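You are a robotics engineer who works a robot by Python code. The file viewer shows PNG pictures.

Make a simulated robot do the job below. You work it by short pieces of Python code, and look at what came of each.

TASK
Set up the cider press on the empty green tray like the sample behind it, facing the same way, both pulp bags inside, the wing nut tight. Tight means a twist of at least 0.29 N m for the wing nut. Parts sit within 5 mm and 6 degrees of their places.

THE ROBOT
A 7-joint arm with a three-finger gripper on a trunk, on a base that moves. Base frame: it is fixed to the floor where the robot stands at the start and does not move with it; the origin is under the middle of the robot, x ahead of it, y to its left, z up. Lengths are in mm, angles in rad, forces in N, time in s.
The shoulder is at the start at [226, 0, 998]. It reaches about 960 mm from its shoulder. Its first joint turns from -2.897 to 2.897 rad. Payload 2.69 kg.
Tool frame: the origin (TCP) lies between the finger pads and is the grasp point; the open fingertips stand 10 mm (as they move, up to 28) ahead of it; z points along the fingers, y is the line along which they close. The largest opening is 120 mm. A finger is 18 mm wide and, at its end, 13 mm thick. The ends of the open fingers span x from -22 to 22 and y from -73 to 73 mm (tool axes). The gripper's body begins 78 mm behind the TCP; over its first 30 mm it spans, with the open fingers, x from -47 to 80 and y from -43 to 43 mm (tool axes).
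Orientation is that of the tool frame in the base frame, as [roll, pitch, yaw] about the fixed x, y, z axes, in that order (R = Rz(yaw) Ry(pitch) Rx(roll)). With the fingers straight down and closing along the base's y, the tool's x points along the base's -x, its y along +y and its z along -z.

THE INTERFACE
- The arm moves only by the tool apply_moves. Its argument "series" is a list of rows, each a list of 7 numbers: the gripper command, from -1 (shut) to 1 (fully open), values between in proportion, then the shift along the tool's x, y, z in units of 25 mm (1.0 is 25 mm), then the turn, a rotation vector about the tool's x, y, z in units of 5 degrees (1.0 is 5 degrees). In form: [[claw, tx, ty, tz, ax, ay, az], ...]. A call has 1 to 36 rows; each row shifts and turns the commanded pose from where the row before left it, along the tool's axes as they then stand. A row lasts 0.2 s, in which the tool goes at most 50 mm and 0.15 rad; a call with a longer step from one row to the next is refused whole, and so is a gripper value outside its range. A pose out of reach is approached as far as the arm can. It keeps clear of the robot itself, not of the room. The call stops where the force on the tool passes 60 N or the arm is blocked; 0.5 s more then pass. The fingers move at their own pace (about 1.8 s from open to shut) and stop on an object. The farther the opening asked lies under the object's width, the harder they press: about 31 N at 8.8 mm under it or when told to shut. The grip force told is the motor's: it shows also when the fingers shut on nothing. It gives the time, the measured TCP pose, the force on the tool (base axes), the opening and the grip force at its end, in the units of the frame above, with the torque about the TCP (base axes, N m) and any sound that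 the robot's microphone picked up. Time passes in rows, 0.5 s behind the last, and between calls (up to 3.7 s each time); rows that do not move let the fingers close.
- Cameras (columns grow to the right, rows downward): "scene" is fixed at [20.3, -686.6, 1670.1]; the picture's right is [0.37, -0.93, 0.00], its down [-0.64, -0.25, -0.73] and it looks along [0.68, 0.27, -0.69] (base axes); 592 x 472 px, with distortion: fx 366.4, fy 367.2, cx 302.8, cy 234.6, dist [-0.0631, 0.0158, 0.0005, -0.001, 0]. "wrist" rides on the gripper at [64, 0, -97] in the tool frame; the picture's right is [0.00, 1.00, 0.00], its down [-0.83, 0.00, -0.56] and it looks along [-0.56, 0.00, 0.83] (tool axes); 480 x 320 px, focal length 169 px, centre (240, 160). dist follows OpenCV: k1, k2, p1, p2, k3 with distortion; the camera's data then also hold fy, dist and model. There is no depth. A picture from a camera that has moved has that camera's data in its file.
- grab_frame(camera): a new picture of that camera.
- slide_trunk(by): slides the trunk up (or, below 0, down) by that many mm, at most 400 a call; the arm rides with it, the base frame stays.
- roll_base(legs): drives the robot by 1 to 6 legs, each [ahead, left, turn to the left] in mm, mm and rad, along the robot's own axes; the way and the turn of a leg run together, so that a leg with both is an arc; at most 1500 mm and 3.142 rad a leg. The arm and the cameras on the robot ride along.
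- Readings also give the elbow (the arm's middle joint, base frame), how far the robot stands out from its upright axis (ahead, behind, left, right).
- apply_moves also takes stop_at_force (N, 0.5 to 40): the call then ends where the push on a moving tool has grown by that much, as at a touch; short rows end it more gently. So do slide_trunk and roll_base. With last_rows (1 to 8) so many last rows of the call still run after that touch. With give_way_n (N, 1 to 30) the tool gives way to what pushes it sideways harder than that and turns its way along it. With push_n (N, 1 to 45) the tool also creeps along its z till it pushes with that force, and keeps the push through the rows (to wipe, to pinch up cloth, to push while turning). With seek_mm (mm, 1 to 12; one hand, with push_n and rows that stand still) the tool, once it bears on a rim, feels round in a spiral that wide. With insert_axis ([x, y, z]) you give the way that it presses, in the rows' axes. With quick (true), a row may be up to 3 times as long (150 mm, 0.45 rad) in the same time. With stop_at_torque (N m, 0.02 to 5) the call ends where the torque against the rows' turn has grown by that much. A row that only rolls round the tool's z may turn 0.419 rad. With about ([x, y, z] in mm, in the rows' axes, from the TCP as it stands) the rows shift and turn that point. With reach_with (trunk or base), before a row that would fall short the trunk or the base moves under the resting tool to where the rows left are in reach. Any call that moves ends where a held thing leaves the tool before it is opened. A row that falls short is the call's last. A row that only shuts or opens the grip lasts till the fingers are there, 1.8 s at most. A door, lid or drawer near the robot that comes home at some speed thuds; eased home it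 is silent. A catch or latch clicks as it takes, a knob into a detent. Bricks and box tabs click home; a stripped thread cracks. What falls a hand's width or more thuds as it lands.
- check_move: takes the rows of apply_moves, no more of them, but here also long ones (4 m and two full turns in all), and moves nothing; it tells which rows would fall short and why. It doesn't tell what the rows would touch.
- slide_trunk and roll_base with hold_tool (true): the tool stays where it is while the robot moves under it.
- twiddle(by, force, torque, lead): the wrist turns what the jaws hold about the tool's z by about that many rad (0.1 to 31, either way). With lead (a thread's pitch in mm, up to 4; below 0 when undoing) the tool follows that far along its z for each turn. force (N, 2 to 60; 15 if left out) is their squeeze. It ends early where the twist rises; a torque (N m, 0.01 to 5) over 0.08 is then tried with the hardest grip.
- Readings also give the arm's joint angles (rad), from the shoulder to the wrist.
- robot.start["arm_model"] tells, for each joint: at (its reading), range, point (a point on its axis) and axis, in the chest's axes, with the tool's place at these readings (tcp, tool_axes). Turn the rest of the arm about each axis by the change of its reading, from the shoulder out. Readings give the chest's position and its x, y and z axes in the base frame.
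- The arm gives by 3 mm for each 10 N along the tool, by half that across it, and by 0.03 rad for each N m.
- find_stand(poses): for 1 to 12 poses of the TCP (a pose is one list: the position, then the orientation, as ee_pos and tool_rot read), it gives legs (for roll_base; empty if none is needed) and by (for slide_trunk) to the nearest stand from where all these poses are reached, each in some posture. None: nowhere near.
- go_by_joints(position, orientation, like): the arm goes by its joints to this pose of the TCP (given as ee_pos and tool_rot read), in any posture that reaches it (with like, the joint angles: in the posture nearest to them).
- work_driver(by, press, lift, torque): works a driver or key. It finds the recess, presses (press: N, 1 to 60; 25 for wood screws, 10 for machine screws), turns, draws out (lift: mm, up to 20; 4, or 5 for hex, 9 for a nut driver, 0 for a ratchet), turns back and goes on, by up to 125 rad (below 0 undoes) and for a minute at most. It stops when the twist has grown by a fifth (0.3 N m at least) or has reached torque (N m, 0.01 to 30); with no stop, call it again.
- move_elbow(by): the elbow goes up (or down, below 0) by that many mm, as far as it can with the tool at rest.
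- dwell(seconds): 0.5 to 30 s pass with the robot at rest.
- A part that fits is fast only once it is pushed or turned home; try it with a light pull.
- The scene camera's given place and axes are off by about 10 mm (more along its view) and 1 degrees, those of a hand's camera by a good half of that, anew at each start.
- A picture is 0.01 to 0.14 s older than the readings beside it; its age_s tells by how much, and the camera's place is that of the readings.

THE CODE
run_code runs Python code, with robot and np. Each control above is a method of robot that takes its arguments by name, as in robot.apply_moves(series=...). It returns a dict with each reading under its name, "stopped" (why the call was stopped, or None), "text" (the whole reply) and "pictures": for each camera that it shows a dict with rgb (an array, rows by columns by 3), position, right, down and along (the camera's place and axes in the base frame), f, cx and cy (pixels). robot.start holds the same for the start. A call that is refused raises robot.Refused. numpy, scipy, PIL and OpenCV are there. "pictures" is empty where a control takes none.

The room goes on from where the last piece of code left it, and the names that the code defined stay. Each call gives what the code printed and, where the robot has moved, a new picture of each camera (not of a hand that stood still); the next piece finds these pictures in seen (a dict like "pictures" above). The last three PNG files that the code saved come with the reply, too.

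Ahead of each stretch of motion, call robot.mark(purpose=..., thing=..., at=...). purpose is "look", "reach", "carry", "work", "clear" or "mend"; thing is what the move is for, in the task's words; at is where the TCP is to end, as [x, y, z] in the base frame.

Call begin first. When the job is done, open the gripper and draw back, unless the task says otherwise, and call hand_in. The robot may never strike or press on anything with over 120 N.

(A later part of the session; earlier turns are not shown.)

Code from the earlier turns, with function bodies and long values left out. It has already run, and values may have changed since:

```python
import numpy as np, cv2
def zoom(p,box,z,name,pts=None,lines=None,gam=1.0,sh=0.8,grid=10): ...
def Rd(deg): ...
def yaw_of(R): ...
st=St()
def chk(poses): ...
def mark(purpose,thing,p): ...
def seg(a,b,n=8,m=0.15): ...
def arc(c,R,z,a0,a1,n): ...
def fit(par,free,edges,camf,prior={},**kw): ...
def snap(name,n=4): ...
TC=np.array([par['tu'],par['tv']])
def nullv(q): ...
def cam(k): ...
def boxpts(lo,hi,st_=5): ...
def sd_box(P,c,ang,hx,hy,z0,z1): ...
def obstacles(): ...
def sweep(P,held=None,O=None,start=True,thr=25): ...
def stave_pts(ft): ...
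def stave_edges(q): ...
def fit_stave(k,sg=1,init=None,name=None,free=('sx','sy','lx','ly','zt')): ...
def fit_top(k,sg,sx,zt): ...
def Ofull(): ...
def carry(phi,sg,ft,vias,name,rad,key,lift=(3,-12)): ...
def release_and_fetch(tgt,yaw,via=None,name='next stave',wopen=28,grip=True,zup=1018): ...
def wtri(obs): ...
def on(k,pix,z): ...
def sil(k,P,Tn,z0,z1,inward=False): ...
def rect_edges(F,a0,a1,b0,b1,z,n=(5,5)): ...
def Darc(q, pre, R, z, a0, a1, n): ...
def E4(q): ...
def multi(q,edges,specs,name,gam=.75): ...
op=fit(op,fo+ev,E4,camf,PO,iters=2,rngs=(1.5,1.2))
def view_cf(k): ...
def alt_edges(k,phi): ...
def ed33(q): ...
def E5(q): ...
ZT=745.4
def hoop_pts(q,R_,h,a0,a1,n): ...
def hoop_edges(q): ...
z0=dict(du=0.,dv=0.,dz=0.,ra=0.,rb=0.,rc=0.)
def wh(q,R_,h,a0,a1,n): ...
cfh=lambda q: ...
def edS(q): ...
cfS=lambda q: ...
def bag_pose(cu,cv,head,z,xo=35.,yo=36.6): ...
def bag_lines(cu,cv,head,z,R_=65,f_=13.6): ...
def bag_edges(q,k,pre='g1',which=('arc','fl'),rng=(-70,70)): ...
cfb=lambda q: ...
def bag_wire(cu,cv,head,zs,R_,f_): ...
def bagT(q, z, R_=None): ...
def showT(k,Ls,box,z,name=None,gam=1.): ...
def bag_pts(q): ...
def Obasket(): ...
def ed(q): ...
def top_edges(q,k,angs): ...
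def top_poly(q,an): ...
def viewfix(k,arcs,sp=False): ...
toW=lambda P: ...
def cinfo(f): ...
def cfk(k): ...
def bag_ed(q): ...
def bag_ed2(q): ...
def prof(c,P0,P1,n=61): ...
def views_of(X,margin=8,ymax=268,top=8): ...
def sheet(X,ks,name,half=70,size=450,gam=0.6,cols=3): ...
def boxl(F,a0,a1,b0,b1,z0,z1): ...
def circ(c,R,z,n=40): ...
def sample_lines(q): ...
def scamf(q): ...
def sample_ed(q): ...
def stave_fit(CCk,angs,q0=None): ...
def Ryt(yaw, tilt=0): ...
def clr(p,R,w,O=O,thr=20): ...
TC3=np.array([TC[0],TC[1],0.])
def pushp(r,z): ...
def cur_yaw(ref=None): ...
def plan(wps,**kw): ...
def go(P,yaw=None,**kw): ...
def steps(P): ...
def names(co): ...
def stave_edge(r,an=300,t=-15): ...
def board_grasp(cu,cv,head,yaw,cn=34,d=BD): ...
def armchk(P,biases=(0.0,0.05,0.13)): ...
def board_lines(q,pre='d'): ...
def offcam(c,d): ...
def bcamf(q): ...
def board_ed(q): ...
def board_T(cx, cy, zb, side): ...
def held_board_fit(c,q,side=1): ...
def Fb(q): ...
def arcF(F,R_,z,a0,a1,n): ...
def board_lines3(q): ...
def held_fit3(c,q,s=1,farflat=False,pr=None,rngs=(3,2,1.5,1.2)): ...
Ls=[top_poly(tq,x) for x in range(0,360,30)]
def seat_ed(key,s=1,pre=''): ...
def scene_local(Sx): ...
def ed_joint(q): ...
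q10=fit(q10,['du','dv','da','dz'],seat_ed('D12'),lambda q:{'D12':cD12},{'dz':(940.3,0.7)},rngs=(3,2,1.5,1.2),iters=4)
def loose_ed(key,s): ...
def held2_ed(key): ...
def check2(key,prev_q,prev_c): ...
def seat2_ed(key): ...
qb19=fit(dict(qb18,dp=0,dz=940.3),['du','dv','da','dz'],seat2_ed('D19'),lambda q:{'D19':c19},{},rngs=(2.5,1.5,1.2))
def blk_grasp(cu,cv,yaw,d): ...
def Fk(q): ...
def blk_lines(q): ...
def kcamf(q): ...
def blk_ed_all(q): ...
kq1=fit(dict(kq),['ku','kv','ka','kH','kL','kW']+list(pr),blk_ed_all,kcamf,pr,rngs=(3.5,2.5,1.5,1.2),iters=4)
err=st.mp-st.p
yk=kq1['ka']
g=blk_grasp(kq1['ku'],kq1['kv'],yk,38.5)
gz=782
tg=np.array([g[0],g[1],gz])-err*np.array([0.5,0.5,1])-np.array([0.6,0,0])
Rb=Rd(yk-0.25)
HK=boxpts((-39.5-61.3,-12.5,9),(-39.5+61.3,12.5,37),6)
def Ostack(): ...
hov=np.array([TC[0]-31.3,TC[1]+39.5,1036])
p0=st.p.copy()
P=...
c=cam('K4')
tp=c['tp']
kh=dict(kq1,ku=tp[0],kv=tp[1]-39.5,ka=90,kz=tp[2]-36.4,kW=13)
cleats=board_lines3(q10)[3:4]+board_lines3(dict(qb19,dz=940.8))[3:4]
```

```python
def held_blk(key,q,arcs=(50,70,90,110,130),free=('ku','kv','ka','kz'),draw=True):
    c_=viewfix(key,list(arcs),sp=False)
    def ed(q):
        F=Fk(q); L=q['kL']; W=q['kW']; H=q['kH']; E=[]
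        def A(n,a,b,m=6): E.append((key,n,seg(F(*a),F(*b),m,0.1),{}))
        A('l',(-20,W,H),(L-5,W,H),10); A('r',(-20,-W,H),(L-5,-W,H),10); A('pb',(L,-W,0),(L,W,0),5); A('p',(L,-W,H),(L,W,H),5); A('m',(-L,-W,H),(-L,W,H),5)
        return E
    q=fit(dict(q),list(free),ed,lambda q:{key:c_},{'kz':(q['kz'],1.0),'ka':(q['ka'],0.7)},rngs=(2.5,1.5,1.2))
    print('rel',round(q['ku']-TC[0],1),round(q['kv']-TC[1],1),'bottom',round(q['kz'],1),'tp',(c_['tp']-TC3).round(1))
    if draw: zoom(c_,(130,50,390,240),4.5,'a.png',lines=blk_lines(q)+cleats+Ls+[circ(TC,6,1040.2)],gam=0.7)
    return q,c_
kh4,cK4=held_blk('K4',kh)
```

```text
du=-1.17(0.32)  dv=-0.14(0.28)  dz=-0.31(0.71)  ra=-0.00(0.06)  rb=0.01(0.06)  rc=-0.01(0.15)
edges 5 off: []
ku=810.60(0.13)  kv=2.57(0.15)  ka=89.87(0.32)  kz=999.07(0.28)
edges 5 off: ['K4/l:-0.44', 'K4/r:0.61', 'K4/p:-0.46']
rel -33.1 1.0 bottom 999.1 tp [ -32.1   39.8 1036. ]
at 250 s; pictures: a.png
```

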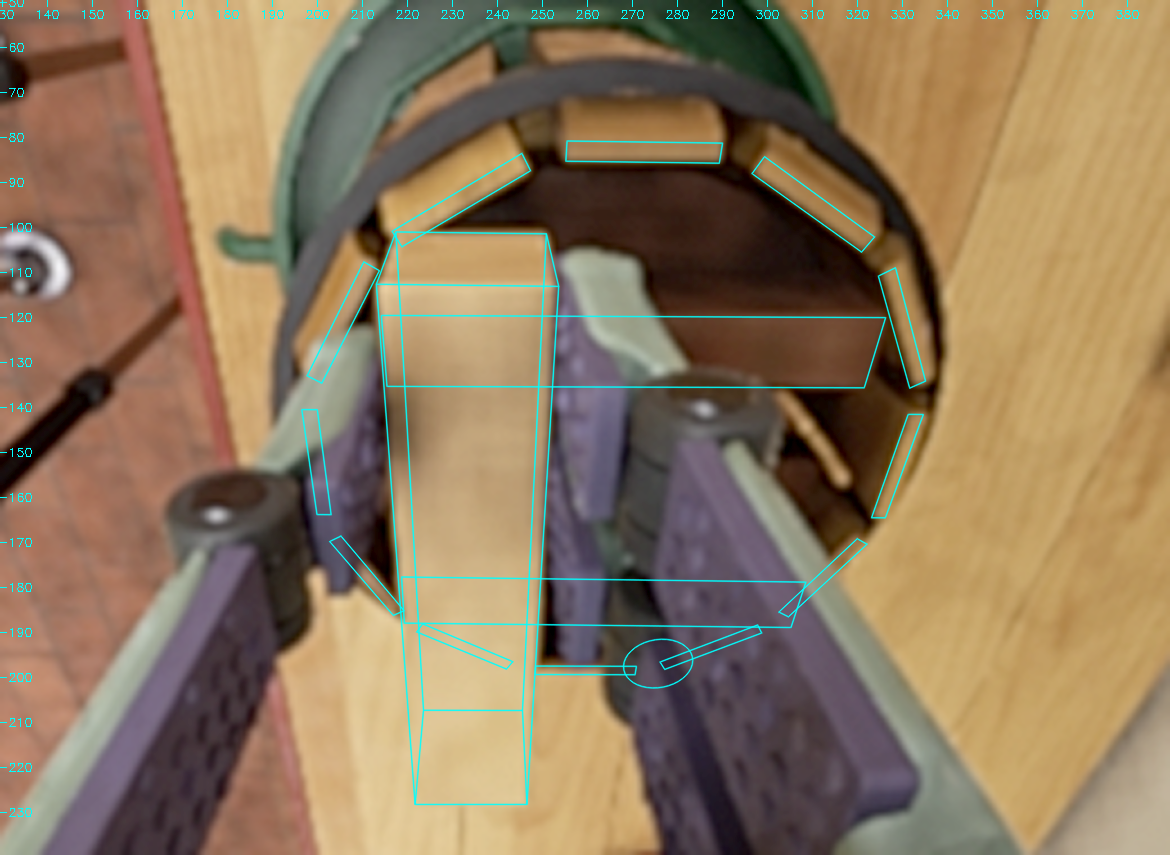

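```python
p0=st.p.copy(); px=p0+np.array([1.4,-0.9,0]); Rb=Rd(90)
go([(np.array([px[0],px[1],z]),Rb,0) for z in (1030,1024,1020,1017,1014.5,1012)],yaw=90,stop_at_force=3)
snap('K5',8)
d_=cam('K5')['tp']-cK4['tp']
kh5,cK5=held_blk('K5',dict(kh4,ku=kh4['ku']+d_[0],kv=kh4['kv']+d_[1],kz=kh4['kz']+d_[2]))
```

```text
t 251.8 stop stopped in row 6: the force on the tool changed by as much as was asked; the commanded pose now lies on the row's line, as far along as the tool got | p [ 815.6   40.5 1019.5] yaw 90.00 tilt [ 0.19 -0.09] | err [1.8 0.4 7.5] [-0.09 -0.19  0.  ] | F [-0.4 -0.4 -0.1] M [ 0.06 -0.02 -0.02] | w 26.2 30.6
   q [0.723, 1.934, -1.093, 2.173, -1.002, 1.726, 0.003] elbow [ 787. -311. 1180.] trunk [-615.0, -2.0]
   >> stopped in row 6: the force on the tool changed by as much as was asked; the commanded pose now lies on the row's line, as far along as the tool got
du=-1.30(0.30)  dv=0.02(0.26)  dz=-0.45(0.76)  ra=-0.00(0.06)  rb=0.01(0.06)  rc=-0.01(0.15)
edges 5 off: []
ku=814.60(0.13)  kv=1.73(0.19)  ka=90.17(0.35)  kz=981.68(0.39)
edges 5 off: ['K5/l:-0.32', 'K5/r:0.53', 'K5/pb:0.32', 'K5/p:-0.48', 'K5/m:0.79']
rel -29.1 0.2 bottom 981.7 tp [ -28.1   39.  1019.5]
at 252 s; pictures: scene, wrist, a.png
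```

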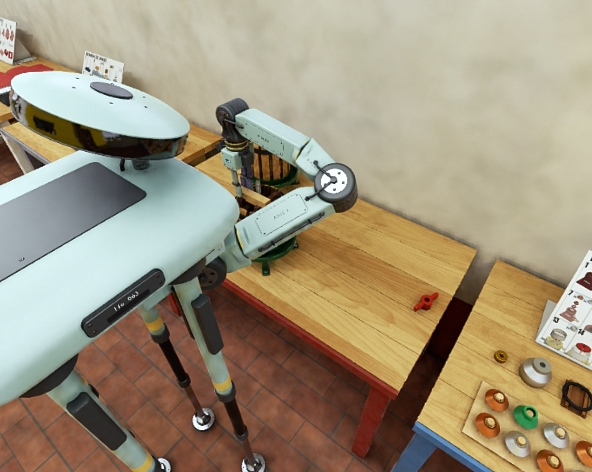

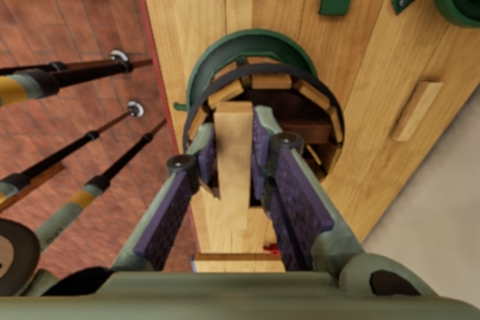

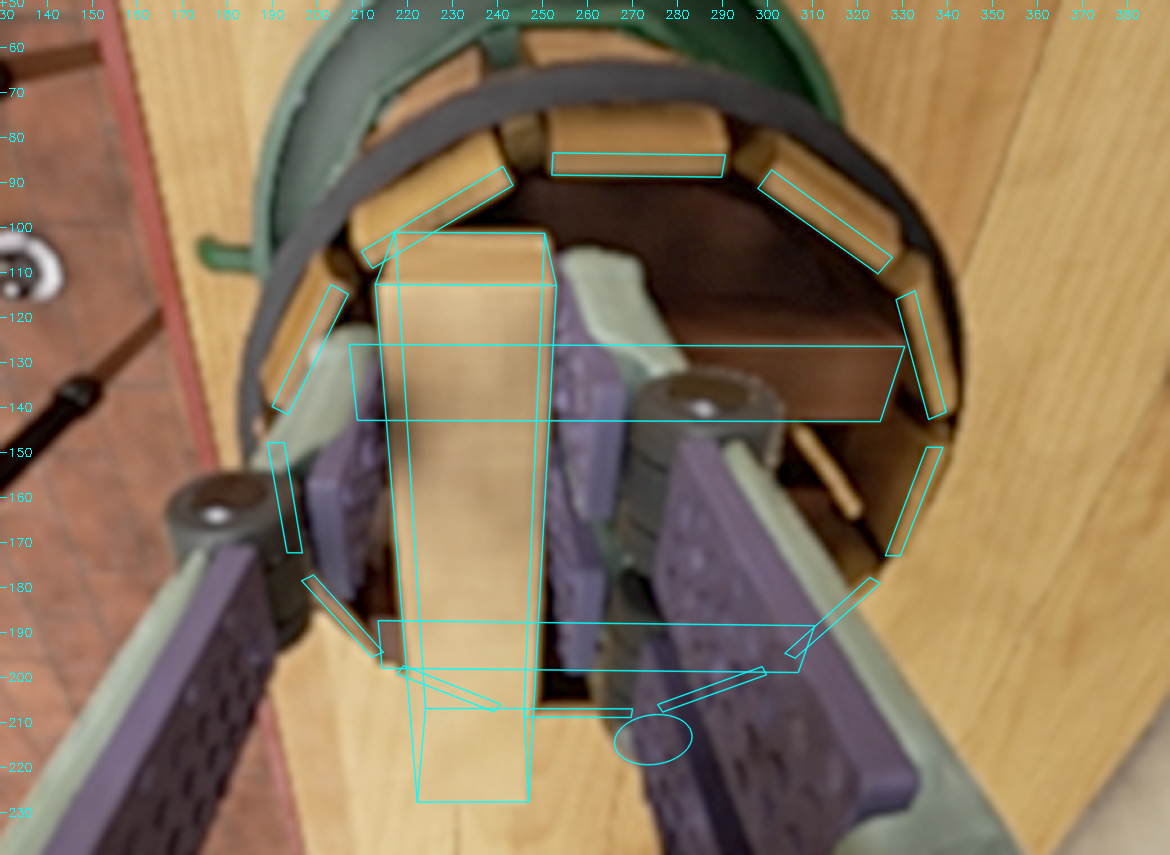

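```python
p0=st.p.copy()
go([(p0+np.array([-1.9,0,-0.8]),Rb,0),(p0+np.array([-1.9,0,-2.6]),Rb,0)],yaw=90,stop_at_force=3)
print(st.last['text'].split('\n')[3:5])
snap('K6',8)
d_=cam('K6')['tp']-cK5['tp']
kh6,cK6=held_blk('K6',dict(kh5,ku=kh5['ku']+d_[0],kv=kh5['kv']+d_[1],kz=kh5['kz']+d_[2]))
```

```text
t 252.6 stop None | p [ 813.4   40.5 1018.8] yaw 90.04 tilt [ 0.21 -0.11] | err [-0.3 -0.   1.9] [-0.11 -0.21  0.04] | F [0.1 0.1 1.9] M [0.05 0.   0.03] | w 26.2 31.0
   q [0.724, 1.934, -1.091, 2.18, -1.0, 1.724, 0.007] elbow [ 785. -311. 1183.] trunk [-615.0, -2.0]
['contact_force: [0.1, 0.1, 1.9]', 'moment: [0.05, -0.01, 0.03]']
du=-1.37(0.30)  dv=-0.21(0.26)  dz=-0.40(0.73)  ra=-0.00(0.06)  rb=0.01(0.06)  rc=-0.01(0.15)
edges 5 off: []
ku=812.35(0.13)  kv=1.58(0.24)  ka=90.18(0.35)  kz=981.14(0.61)
edges 5 off: ['K6/l:-0.32', 'K6/r:0.60', 'K6/pb:0.41', 'K6/p:-0.35', 'K6/m:0.80']
rel -31.3 0.0 bottom 981.1 tp [ -30.3   38.9 1018.8]
at 253 s; pictures: scene, wrist, a.png
```

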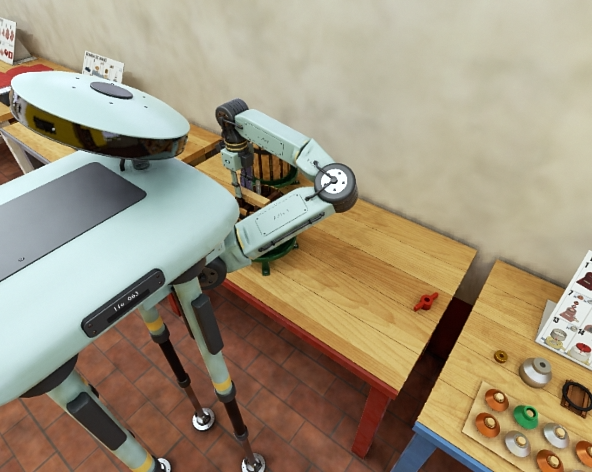

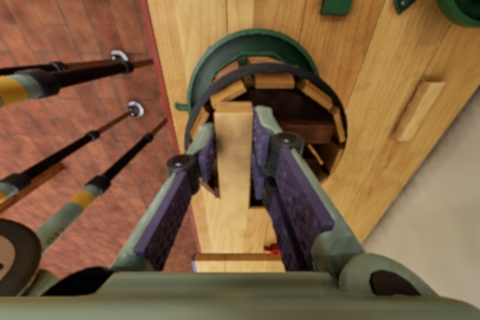

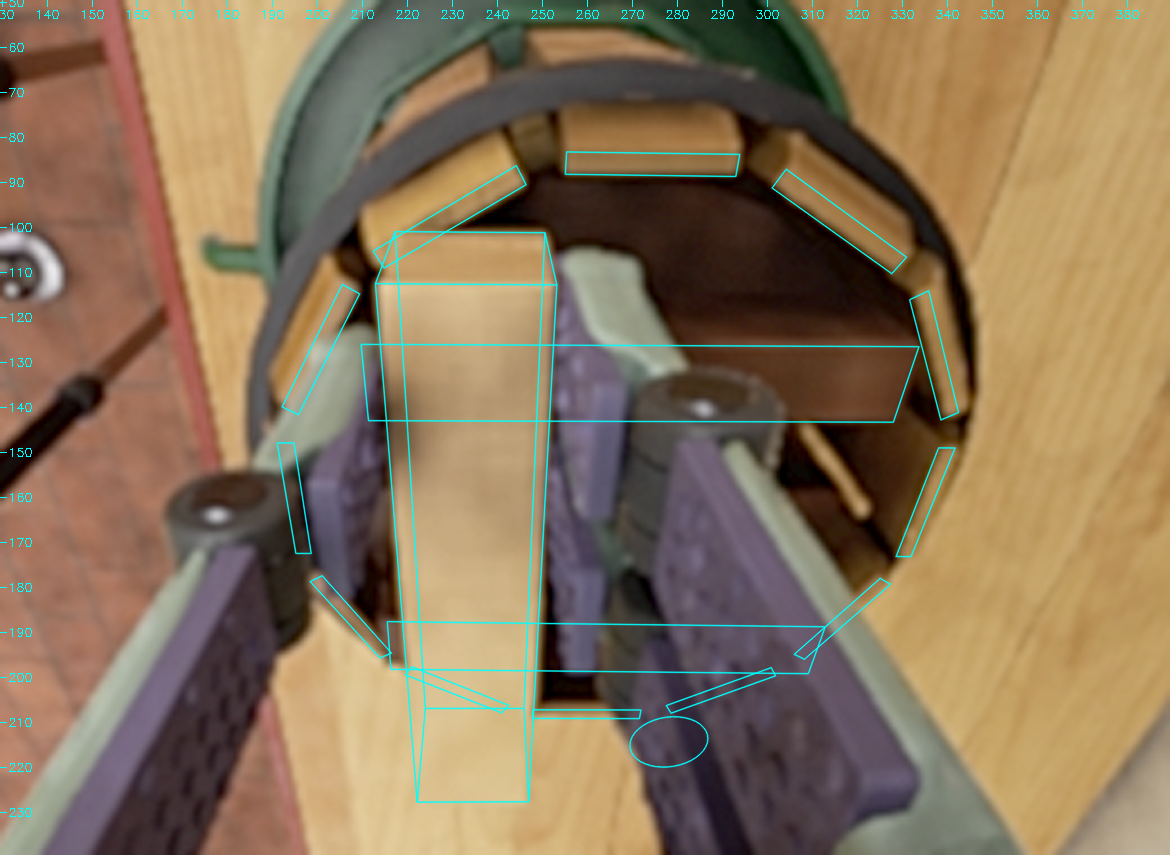

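```python
p0=st.p.copy()
mark('clear','block',p0+np.array([0,0,40]))
go([(p0+np.array([0,0,0.5]),st.R,37)])
snap('K7',8)
yk=op['k2a']; gk=blk_grasp(op['k2u']-1.5,op['k2v']-0.5,yk,26); print(gk)
def Ostack1():
    O=Ostack(); O['blk1']=lambda P:sd_box(P,np.array([TC[0]-31.3,TC[1],0]),0,13,61.5,981,1010); return O
p0=st.p.copy()
P=plan([((p0[0],p0[1]+3,1056),90,38),((900,54,1062),90,42),((1120,14,1000),yk,48),((gk[0],gk[1],895),yk,48),((gk[0],gk[1],832),yk,48)],rad=25)
steps(P); sweep(P,None,Ostack1()); armchk(P+[(np.array([gk[0],gk[1],780]),Rd(yk),40)],(0.0,0.05))
for p,R,w in P: print(p.round(0),round(yaw_of(R)),round(w))
chk(P+[(np.array([gk[0],gk[1],780]),Rd(yk),40)])
kh7,cK7=held_blk('K7',kh6)
```

```text
t 253.3 stop None | p [ 812.8   40.  1017.6] yaw 90.02 tilt [ 0.23 -0.1 ] | err [-0.8 -0.6  0.2] [-0.1  -0.23  0.02] | F [-0.7 -0.2 -0.3] M [ 0.   -0.01 -0.01] | w 37.4 0.0
   q [0.724, 1.932, -1.093, 2.183, -1.002, 1.723, 0.009] elbow [ 786. -314. 1180.] trunk [-615.0, -2.0]
[1196.019    9.913]
rows 14 max step 41.4 max turn 0.3
clearance {'spindle': (8.1, 1), 's150': (23.4, 1), 's120': (23.8, 1), 's90': (24.7, 1), 'cleat1': (11.4, 1), 'blk1': (4.4, 1)}
bias 0.0 {'spindle': 91, 'basket': 25, 'sample': 100, 'rack': 303} q [ 0.22  1.5  -1.48  0.82 -1.69  1.59 -1.01] elbow [ 877. -160. 1013.] err 0.0
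bias 0.05 {'spindle': 93, 'basket': 36, 'sample': 100, 'rack': 307} q [ 0.22  1.58 -1.66  0.82 -1.5   1.51 -1.01] elbow [ 877. -160. 1035.] err 0.0
[ 814.   42. 1038.] 90 38
[ 844.   47. 1058.] 90 39
[ 885.   52. 1061.] 90 41
[ 926.   49. 1055.] 90 43
[ 965.   42. 1044.] 90 44
[1005.   35. 1032.] 91 45
[1044.   28. 1021.] 91 46
[1083.   21. 1010.] 91 47
[1121.   15.  994.] 92 48
[1147.   13.  963.] 92 48
[1171.   11.  929.] 92 48
[1192.   10.  894.] 92 48
[1196.   10.  853.] 92 48
[1196.   10.  832.] 92 48
every row is in reach
du=-0.93(0.30)  dv=0.39(0.26)  dz=-0.31(0.69)  ra=0.00(0.06)  rb=0.01(0.06)  rc=-0.00(0.15)
edges 5 off: []
ku=812.36(0.12)  kv=0.88(0.17)  ka=90.29(0.24)  kz=980.34(0.47)
edges 5 off: ['K7/m:0.53']
rel -31.3 -0.7 bottom 980.3 tp [ -30.8   38.4 1017.6]
at 253 s; pictures: scene, wrist, a.png
```

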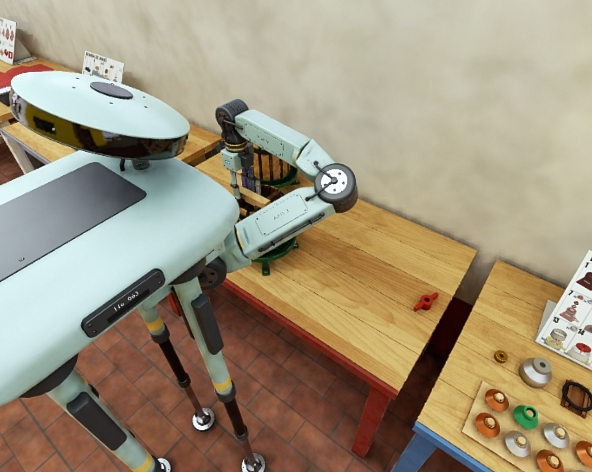

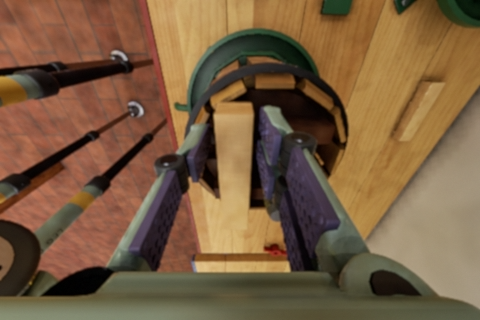

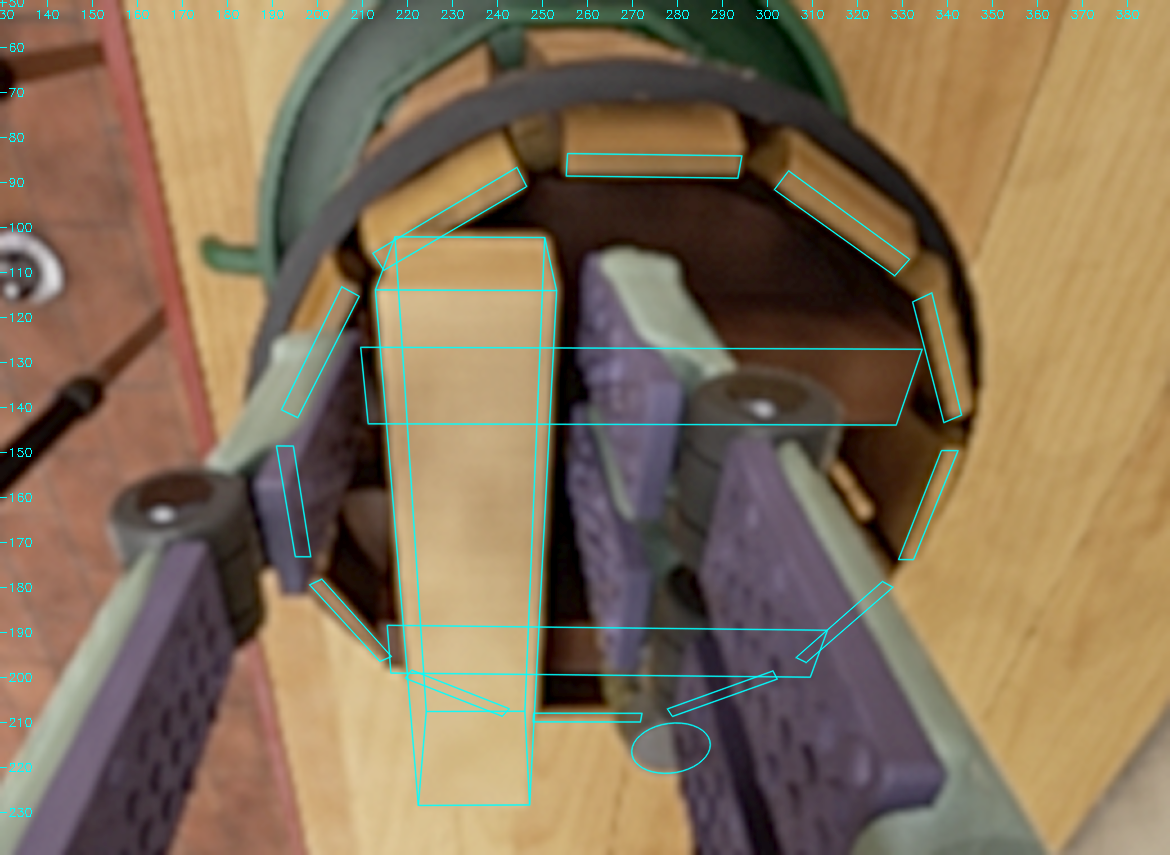

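```python
gk=blk_grasp(op['k2u']-1.5,op['k2v']-0.5,yk,-26); print(gk)
P=plan([((p0[0],p0[1]+3,1062),90,38),((900,54,1066),90,42),((1120,-22,1000),yk,48),((gk[0],gk[1],895),yk,48),((gk[0],gk[1],832),yk,48)],rad=16)
steps(P); sweep(P,None,Ostack1()); armchk(P+[(np.array([gk[0],gk[1],780]),Rd(yk),40)],(0.0,0.05))
print([p.round(0) for p,R,w in P[:4]])
P=[(p0+np.array([0,1,14]),st.R,37)]+[(p0+np.array([0,3,36]),st.R,38)]+P[1:]
steps(P); sweep(P,None,Ostack1())
mark('reach','block',np.array([gk[0],gk[1],782]))
go(P,yaw=yk)
snap('K8',8)
k2=dict(kq1,ku=op['k2u']-1.5,kv=op['k2v']-0.5,ka=op['k2a'],kW=12.8)
zoom(cam('K8'),(150,0,330,180),5.5,'a.png',lines=blk_lines(k2),gam=0.9)
```

```text
[1197.457  -42.067]
rows 15 max step 40.0 max turn 0.3
clearance {'spindle': (8.0, 1), 's150': (23.2, 1), 's120': (23.6, 1), 's90': (24.5, 1), 'cleat1': (11.2, 1), 'blk1': (4.4, 1)}
bias 0.0 {'spindle': 119, 'basket': 55, 'sample': 150, 'rack': 324} q [ 0.32  1.5  -1.48  0.87 -1.68  1.59 -1.06] elbow [ 870. -196. 1012.] err 0.0
bias 0.05 {'spindle': 123, 'basket': 63, 'sample': 150, 'rack': 328} q [ 0.32  1.58 -1.66  0.87 -1.5   1.51 -1.06] elbow [ 871. -196. 1036.] err 0.0
[array([ 814.,   42., 1037.]), array([ 835.,   46., 1063.]), array([ 874.,   51., 1065.]), array([ 913.,   49., 1062.])]
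rows 16 max step 40.0 max turn 0.3
clearance {'spindle': (7.9, 1), 's150': (21.2, 1), 's120': (21.6, 1), 's90': (22.6, 1), 'cleat1': (9.2, 1), 'blk1': (4.2, 1)}
t 257.3 stop None | p [1196.3  -42.   833.5] yaw 91.67 tilt [ 0.03 -0.07] | err [-1.2  0.1  1.5] [-0.07 -0.03  0.08] | F [0.4 0.1 0.3] M [0.   0.   0.01] | w 48.0 0.1
   q [0.321, 1.621, -1.571, 0.88, -1.534, 1.604, -1.052] elbow [ 868. -196. 1058.] trunk [-615.0, -2.0]
at 257 s; pictures: scene, wrist, a.png
```

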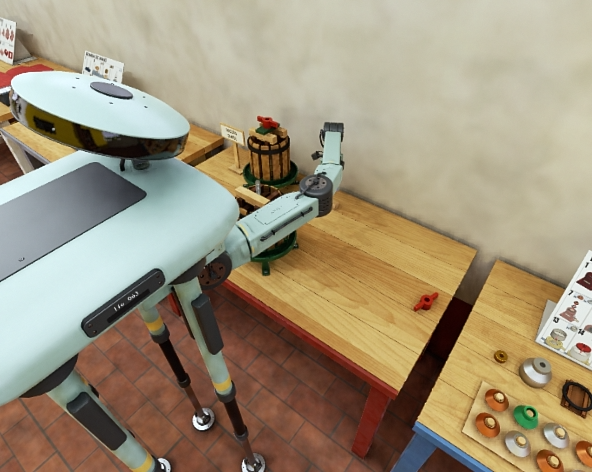

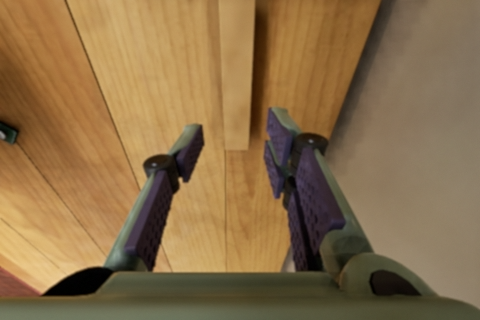

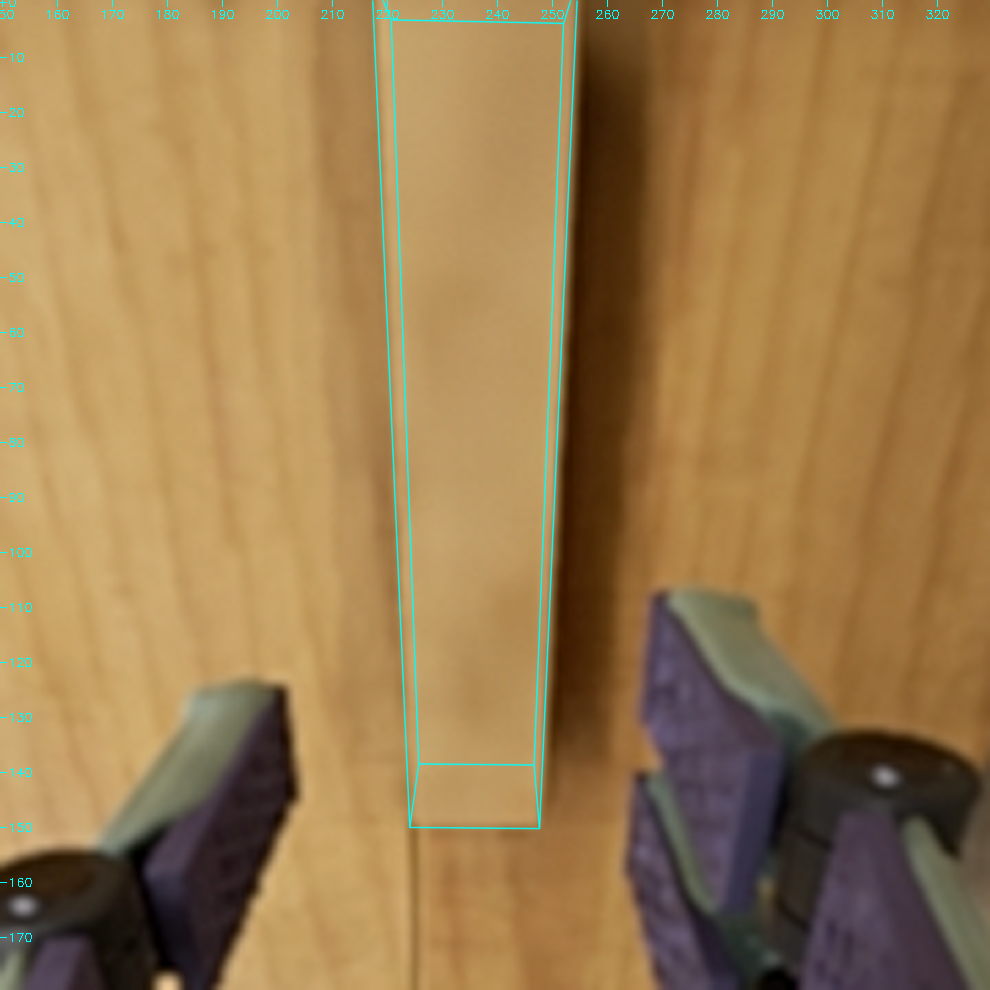

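```python
def blk2_ed(key):
    def ed(q):
        F=Fk(q); L=q['kL']; W=q['kW']; H=q['kH']; E=[]
        def A(n,a,b,m=6): E.append((key,n,seg(F(*a),F(*b),m,0.1),{'ch':[0,0.3,1]} if key=='K8' else {}))
        lo=-L+5 if key=='K8' else 5
        A('l',(lo,W,H),(40,W,H),10); A('r',(lo,-W,H),(40,-W,H),10); A('m',(-L,-W,H),(-L,W,H),5)
        return E
    return ed
cK8=cam('K8')
k2=fit(dict(k2,kL=61.5),['ku','kv','ka'],blk2_ed('K8'),lambda q:{'K8':cK8},{},rngs=(2,1.5,1.2))
err=st.mp-st.p; yk=k2['ka']
g=blk_grasp(k2['ku'],k2['kv'],yk,-26); gz=782.5
tg=np.array([g[0],g[1],gz])-np.array([0.7,0,2.5]); print(tg,err)
Rb=Rd(yk)
go([(np.array([tg[0],tg[1],z]),Rb,w) for z,w in [(808,42),(787,39),(tg[2],37),(tg[2],37)]],yaw=yk)
print(st.mp-np.array([g[0],g[1],gz]))
snap('K9',8)
zoom(cam('K9'),(150,0,330,200),5,'a.png',lines=blk_lines(k2),gam=0.9)
```

```text
ku=1197.06(0.10)  kv=-15.12(0.16)  ka=91.65(0.25)
edges 3 off: []
[1197.114  -41.107  780.   ] [-1.16   0.058  1.496]
t 258.5 stop None | p [1196.   -40.9  783.1] yaw 91.65 tilt [-0.02 -0.11] | err [-1.1  0.2  3.1] [-0.11  0.02 -0.  ] | F [ 0.  -0.4 -0.1] M [ 0.   -0.01  0.01] | w 36.6 0.1
   q [0.319, 1.555, -1.604, 0.878, -1.564, 1.538, -1.052] elbow [ 871. -200. 1031.] trunk [-615.0, -2.0]
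[-1.783  0.2    0.639]
at 259 s; pictures: scene, wrist, a.png
```

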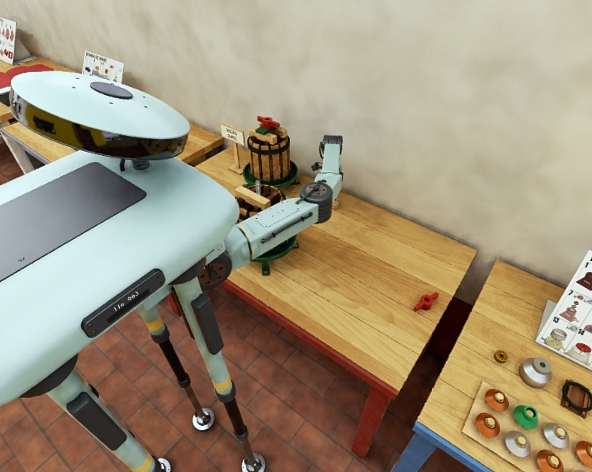

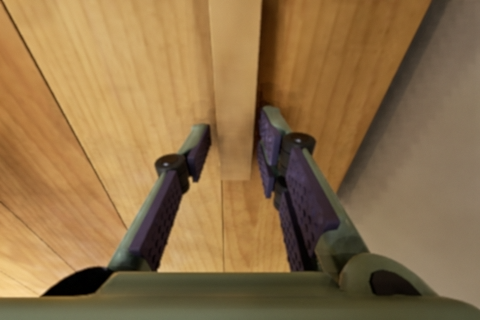

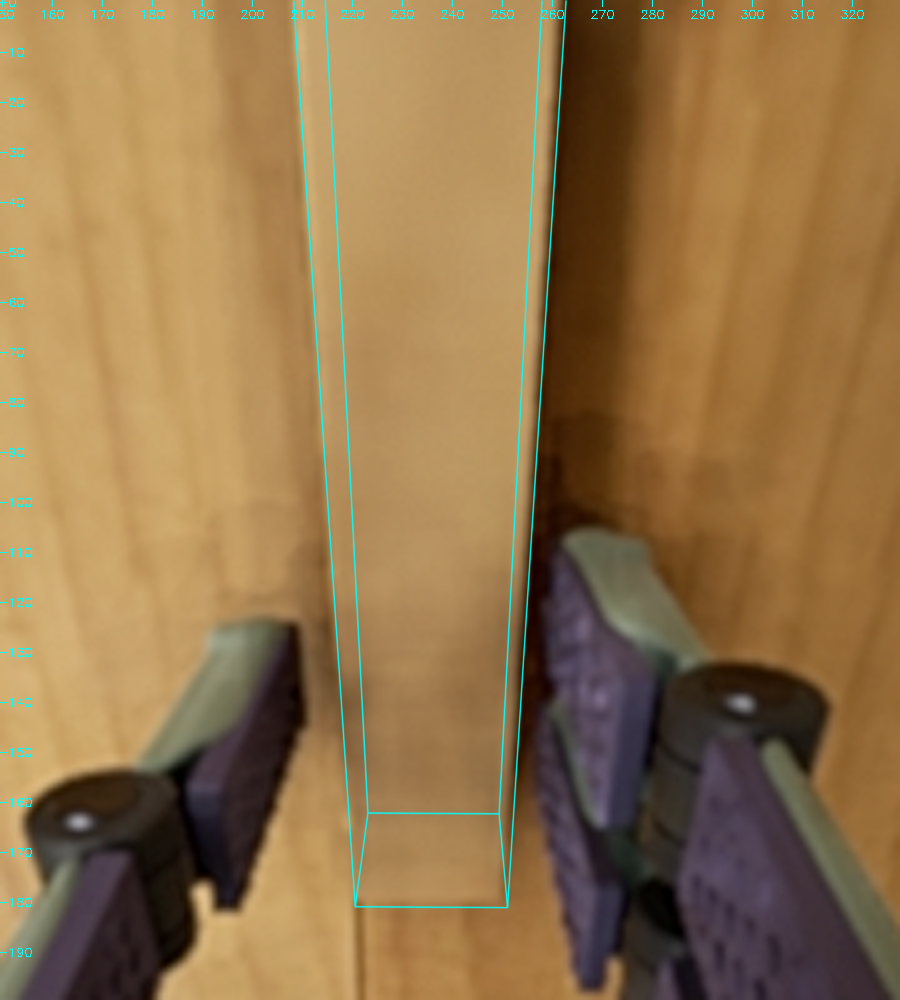

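```python
go([(st.p+np.array([1.0,0,0]),Rb,32),(st.p+np.array([1.0,0,0]),Rb,0)])
snap('K10',4)
zb=st.mp[2]-ZT
HK2=boxpts((25.8-61.5,-13,zb-28),(25.8+61.5,13,zb),6)
hov=np.array([TC[0]+31.5,TC[1]-25.8,1037])
p0=st.p.copy()
P=plan([((p0[0],p0[1],840),yk,0),((1060,-34,1040),90,0),((920,-27,1052),90,0),((885,-25.5,1046),90,0),(hov,90,0)],rad=40)
steps(P); sweep(P,HK2,Ostack1()); armchk(P,(0.05,))
for p,R,w in P[-6:]: print(p.round(0),round(yaw_of(R)),round(w))
assert 24<st.last['grip_width']<28
mark('carry','block',np.array([hov[0],hov[1],1019]))
go(P,yaw=90)
snap('K11',8)
cK11=cam('K11'); tp=cK11['tp']
k2h=dict(k2,ku=tp[0],kv=tp[1]+25.8,ka=90,kz=tp[2]-zb,kW=13)
zoom(cK11,(80,0,340,240),4.5,'a.png',lines=blk_lines(k2h)+blk_lines(kh7)[1:2]+cleats+Ls+[circ(TC,6,1040.2)],gam=0.7)
```

```text
t 259.8 stop None | p [1198.2  -41.6  783.5] yaw 91.65 tilt [-0.03 -0.11] | err [ 0.1 -0.5  3.5] [-0.11  0.03 -0.01] | F [-0.1  1.  -0.2] M [ 0.02  0.01 -0.01] | w 25.9 31.1
   q [0.314, 1.555, -1.604, 0.866, -1.564, 1.538, -1.059] elbow [ 873. -197. 1031.] trunk [-615.0, -2.0]
rows 13 max step 40.4 max turn 0.3
clearance {'spindle': (7.9, 13), 's300': (24.9, 13), 's60': (24.9, 13), 'cleat1': (12.9, 13), 'cleat-1': (12.9, 13)}
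bias 0.05 {'spindle': 123, 'basket': 66, 'sample': 150, 'rack': 329} q [ 0.82  1.82 -1.05  2.04 -1.09  1.89 -0.21] elbow [ 774. -346. 1142.] err 0.0
[1052.  -34. 1035.] 90 0
[1013.  -32. 1044.] 90 0
[ 973.  -30. 1047.] 90 0
[ 932.  -28. 1050.] 90 0
[ 892.  -26. 1047.] 90 0
[ 875.  -24. 1037.] 90 0
t 262.9 stop None | p [ 875.   -25.1 1039. ] yaw 90.24 tilt [ 0.14 -0.29] | err [-0.2 -0.9  2. ] [-0.29 -0.14  0.24] | F [-1.1  0.4 -1.4] M [-0.02 -0.01 -0.02] | w 25.9 31.0
   q [0.862, 1.904, -1.093, 2.044, -1.047, 1.815, -0.258] elbow [ 758. -351. 1172.] trunk [-615.0, -2.0]
at 263 s; pictures: scene, wrist, a.png
```

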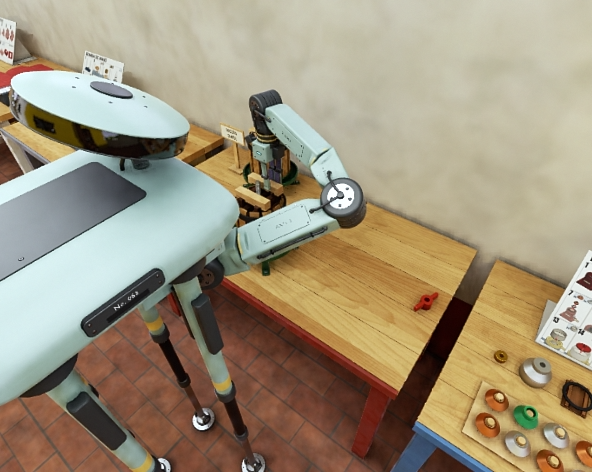

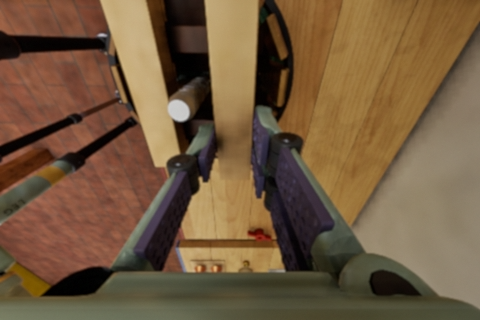

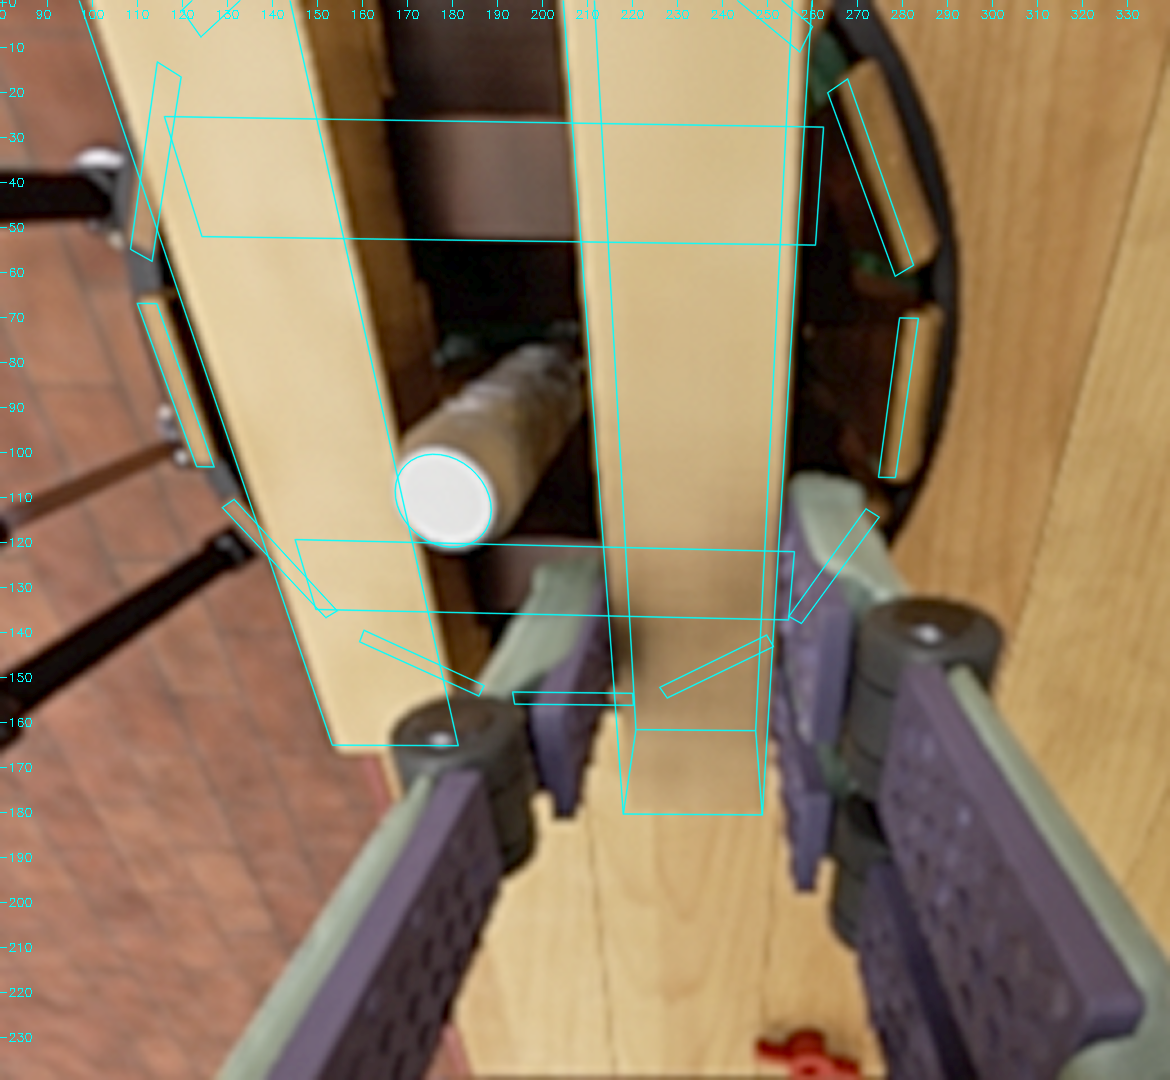

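```python
p0=st.p.copy(); px=p0+np.array([-0.4,0.7,0]); Rb=Rd(89.85)
go([(np.array([px[0],px[1],z]),Rb,0) for z in (1031,1025,1021.5,1019,1017,1015.5)],yaw=90,stop_at_force=3)
snap('K12',8)
def spfix(key):
    def ed(q): return [(key,'top%d'%a_,arc(TC,6.03,1040.2,a_,a_+80,6),{}) for a_ in (0,90,180,270)]
    q=fit(dict(z0),['du','dv','dz'],ed,view_cf(key),{'du':(0,2),'dv':(0,2),'dz':(0,0.5)},rngs=(3,2,1.2))
    return view_cf(key)(q)[key]
cK12=spfix('K12'); tp=cK12['tp']
k2h=dict(k2,ku=tp[0],kv=tp[1]+25.8,ka=90,kz=tp[2]-zb,kW=13)
k2h=fit(k2h,['ku','kv','ka'],blk2_ed('K12'),lambda q:{'K12':cK12},{},rngs=(2,1.5,1.2))
print('rel',k2h['ku']-TC[0],k2h['kv']-TC[1],k2h['kz'])
zoom(cK12,(80,0,340,240),4.5,'a.png',lines=blk_lines(k2h)+blk_lines(kh7)[1:2]+cleats+Ls+[circ(TC,6,1040.2)],gam=0.7)
```

```text
t 264.8 stop stopped in row 6: the force on the tool changed by as much as was asked; the commanded pose now lies on the row's line, as far along as the tool got | p [ 873.7  -23.7 1020.8] yaw 89.82 tilt [ 0.08 -0.12] | err [-1.1 -0.1  5.3] [-0.12 -0.08 -0.03] | F [-0.5 -0.2 -1.2] M [-0.02 -0.05 -0.02] | w 25.9 31.0
   q [0.866, 1.883, -1.122, 2.077, -1.072, 1.787, -0.241] elbow [ 761. -354. 1166.] trunk [-616.0, -2.0]
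   >> stopped in row 6: the force on the tool changed by as much as was asked; the commanded pose now lies on the row's line, as far along as the tool got
du=0.13(0.16)  dv=-0.37(0.16)  dz=-0.36(0.37)
edges 4 off: []
ku=874.04(0.33)  kv=3.34(0.16)  ka=90.10(0.74)
edges 3 off: ['K12/l:-0.77', 'K12/r:0.73']
rel 30.376225747603485 1.7729939499303067 982.7457600738365
at 265 s; pictures: scene, wrist, a.png
```

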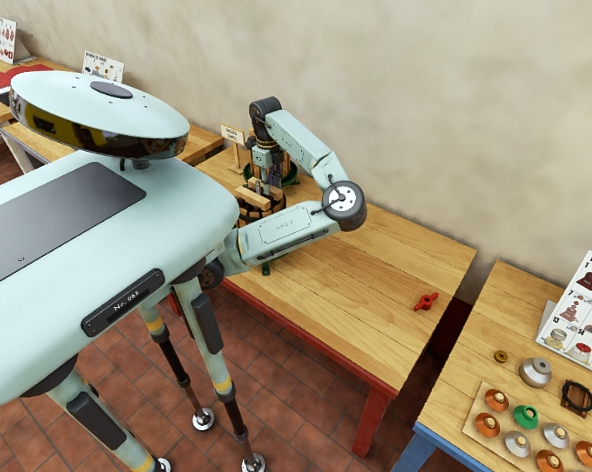

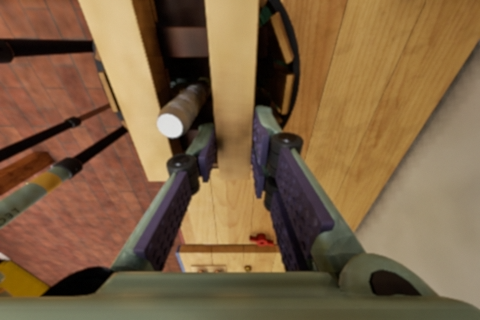

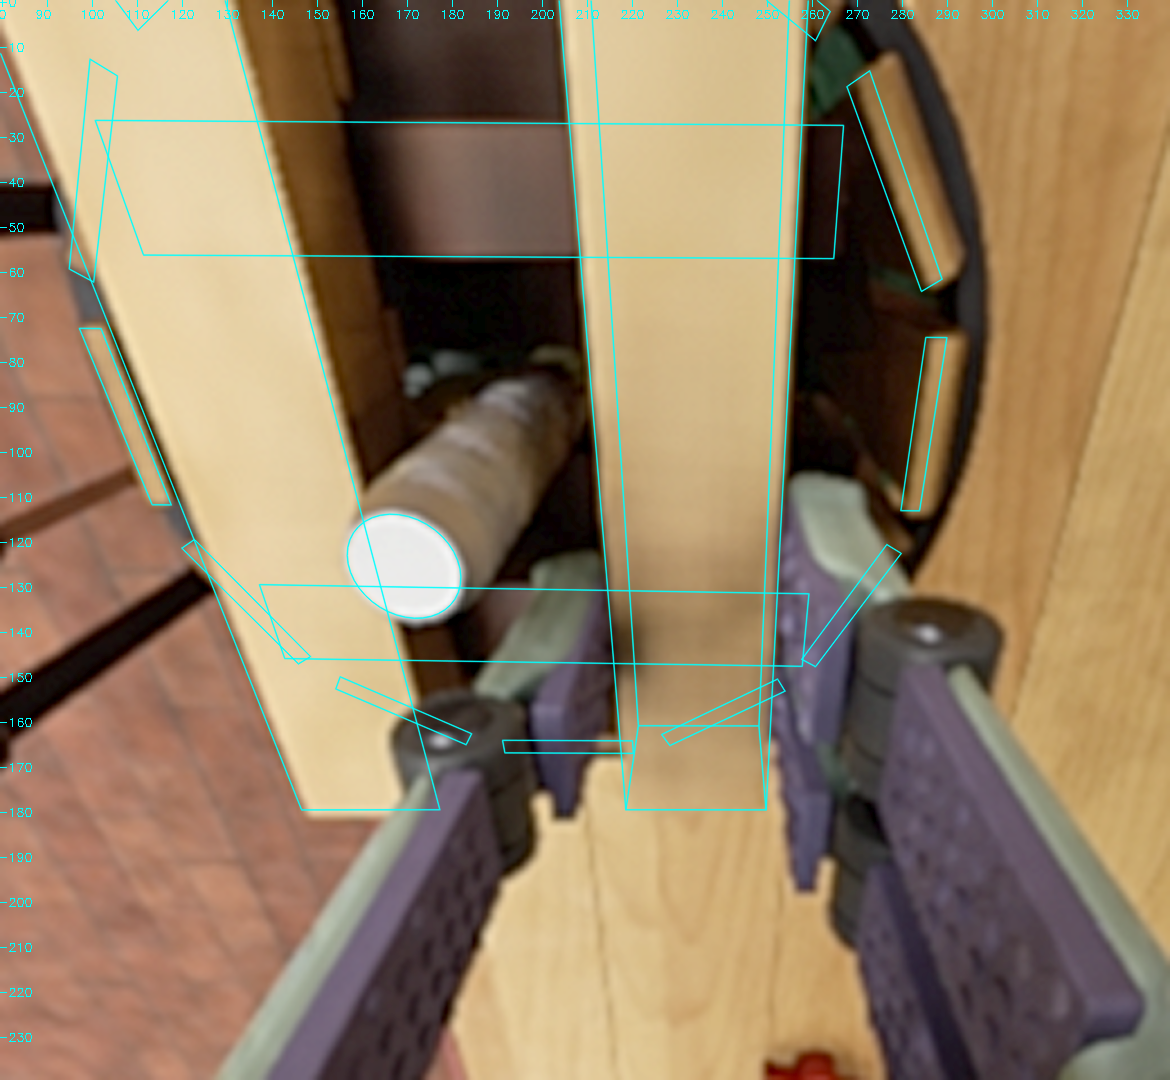

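```python
p0=st.p.copy()
pa=p0+np.array([0.7,-1.3,-2.2])
go([(p0+np.array([0.7,-1.3,-0.5]),Rb,0),(pa,Rb,0)],yaw=90,stop_at_force=3)
mark('clear','block',pa+np.array([0,0,40]))
go([(st.p,st.R,36)])
snap('K13',8)
cK13=spfix('K13')
def both_ed(key):
    def ed(q):
        E=[]
        for pre in 'ab':
            qq=dict(q,ku=q[pre+'u'],kv=q[pre+'v'],ka=q[pre+'a'],kz=q[pre+'z'])
            F=Fk(qq); L=q['kL']; W=q['kW']; H=q['kH']
            def A(n,a,b,m=6): E.append((key,pre+n,seg(F(*a),F(*b),m,0.1),{}))
            if pre=='a':
                A('l',(-L,W,H),(10,W,H),10); A('r',(8,-W,H),(45,-W,H),10); A('m',(-L,2,H),(-L,W,H),4)
            else:
                A('l',(0,W,H),(45,W,H),10); A('r',(-30,-W,H),(45,-W,H),10); A('m',(-L,-W,H),(-L,W,H),4)
        return E
    return ed
kb=dict(k2h,au=TC[0]-31.3,av=TC[1]-1,aa=90,az=981.5,bu=TC[0]+31,bv=TC[1]+0.5,ba=90,bz=981.5)
kb=fit(kb,['au','av','aa','az','bu','bv','ba','bz'],both_ed('K13'),lambda q:{'K13':cK13},{'az':(981.5,1.5),'bz':(981.5,1.5)},rngs=(2.5,1.5,1.2))
print('front',kb['au']-TC[0],kb['av']-TC[1],'back',kb['bu']-TC[0],kb['bv']-TC[1])
kA=dict(kb,ku=kb['au'],kv=kb['av'],ka=kb['aa'],kz=kb['az']); kB=dict(kb,ku=kb['bu'],kv=kb['bv'],ka=kb['ba'],kz=kb['bz'])
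zoom(cK13,(80,0,340,240),4.5,'a.png',lines=blk_lines(kA)[1:2]+blk_lines(kB)[1:2]+cleats,gam=0.7)
```

```text
t 266.8 stop stopped in row 2: the force on the tool changed by as much as was asked; the commanded pose now lies on the row's line, as far along as the tool got | p [ 874.6  -24.7 1020.6] yaw 89.83 tilt [ 0.08 -0.13] | err [0.3 0.2 1.9] [-0.13 -0.08 -0.02] | F [-0.2  0.1 -0.2] M [ 0.02 -0.   -0.02] | w 25.9 30.4
   q [0.867, 1.881, -1.122, 2.075, -1.073, 1.789, -0.244] elbow [ 759. -356. 1162.] trunk [-616.0, -2.0]
   >> stopped in row 2: the force on the tool changed by as much as was asked; the commanded pose now lies on the row's line, as far along as the tool got
t 267.6 stop None | p [ 874.8  -24.7 1022.1] yaw 89.83 tilt [ 0.08 -0.15] | err [0.1 0.  1.5] [-0.15 -0.08 -0.02] | F [-0.9 -0.2  0. ] M [ 0.01 -0.01  0.01] | w 36.5 0.1
   q [0.867, 1.883, -1.121, 2.073, -1.073, 1.789, -0.246] elbow [ 760. -352. 1164.] trunk [-616.0, -2.0]
   >> mean force: [-0.12, -0.31, -0.17]
du=0.19(0.18)  dv=-0.70(0.16)  dz=-0.46(0.39)
edges 4 off: []
au=811.92(0.70)  av=-2.18(1.06)  aa=90.31(0.27)  az=978.12(1.19)  bu=875.19(0.08)  bv=-1.45(0.47)  ba=90.23(0.20)  bz=978.92(0.52)
edges 6 off: []
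front -31.745781642835937 -3.7519130767479574 back 31.529039291690765 -3.0168954659856024
at 268 s; pictures: scene, wrist, a.png
```

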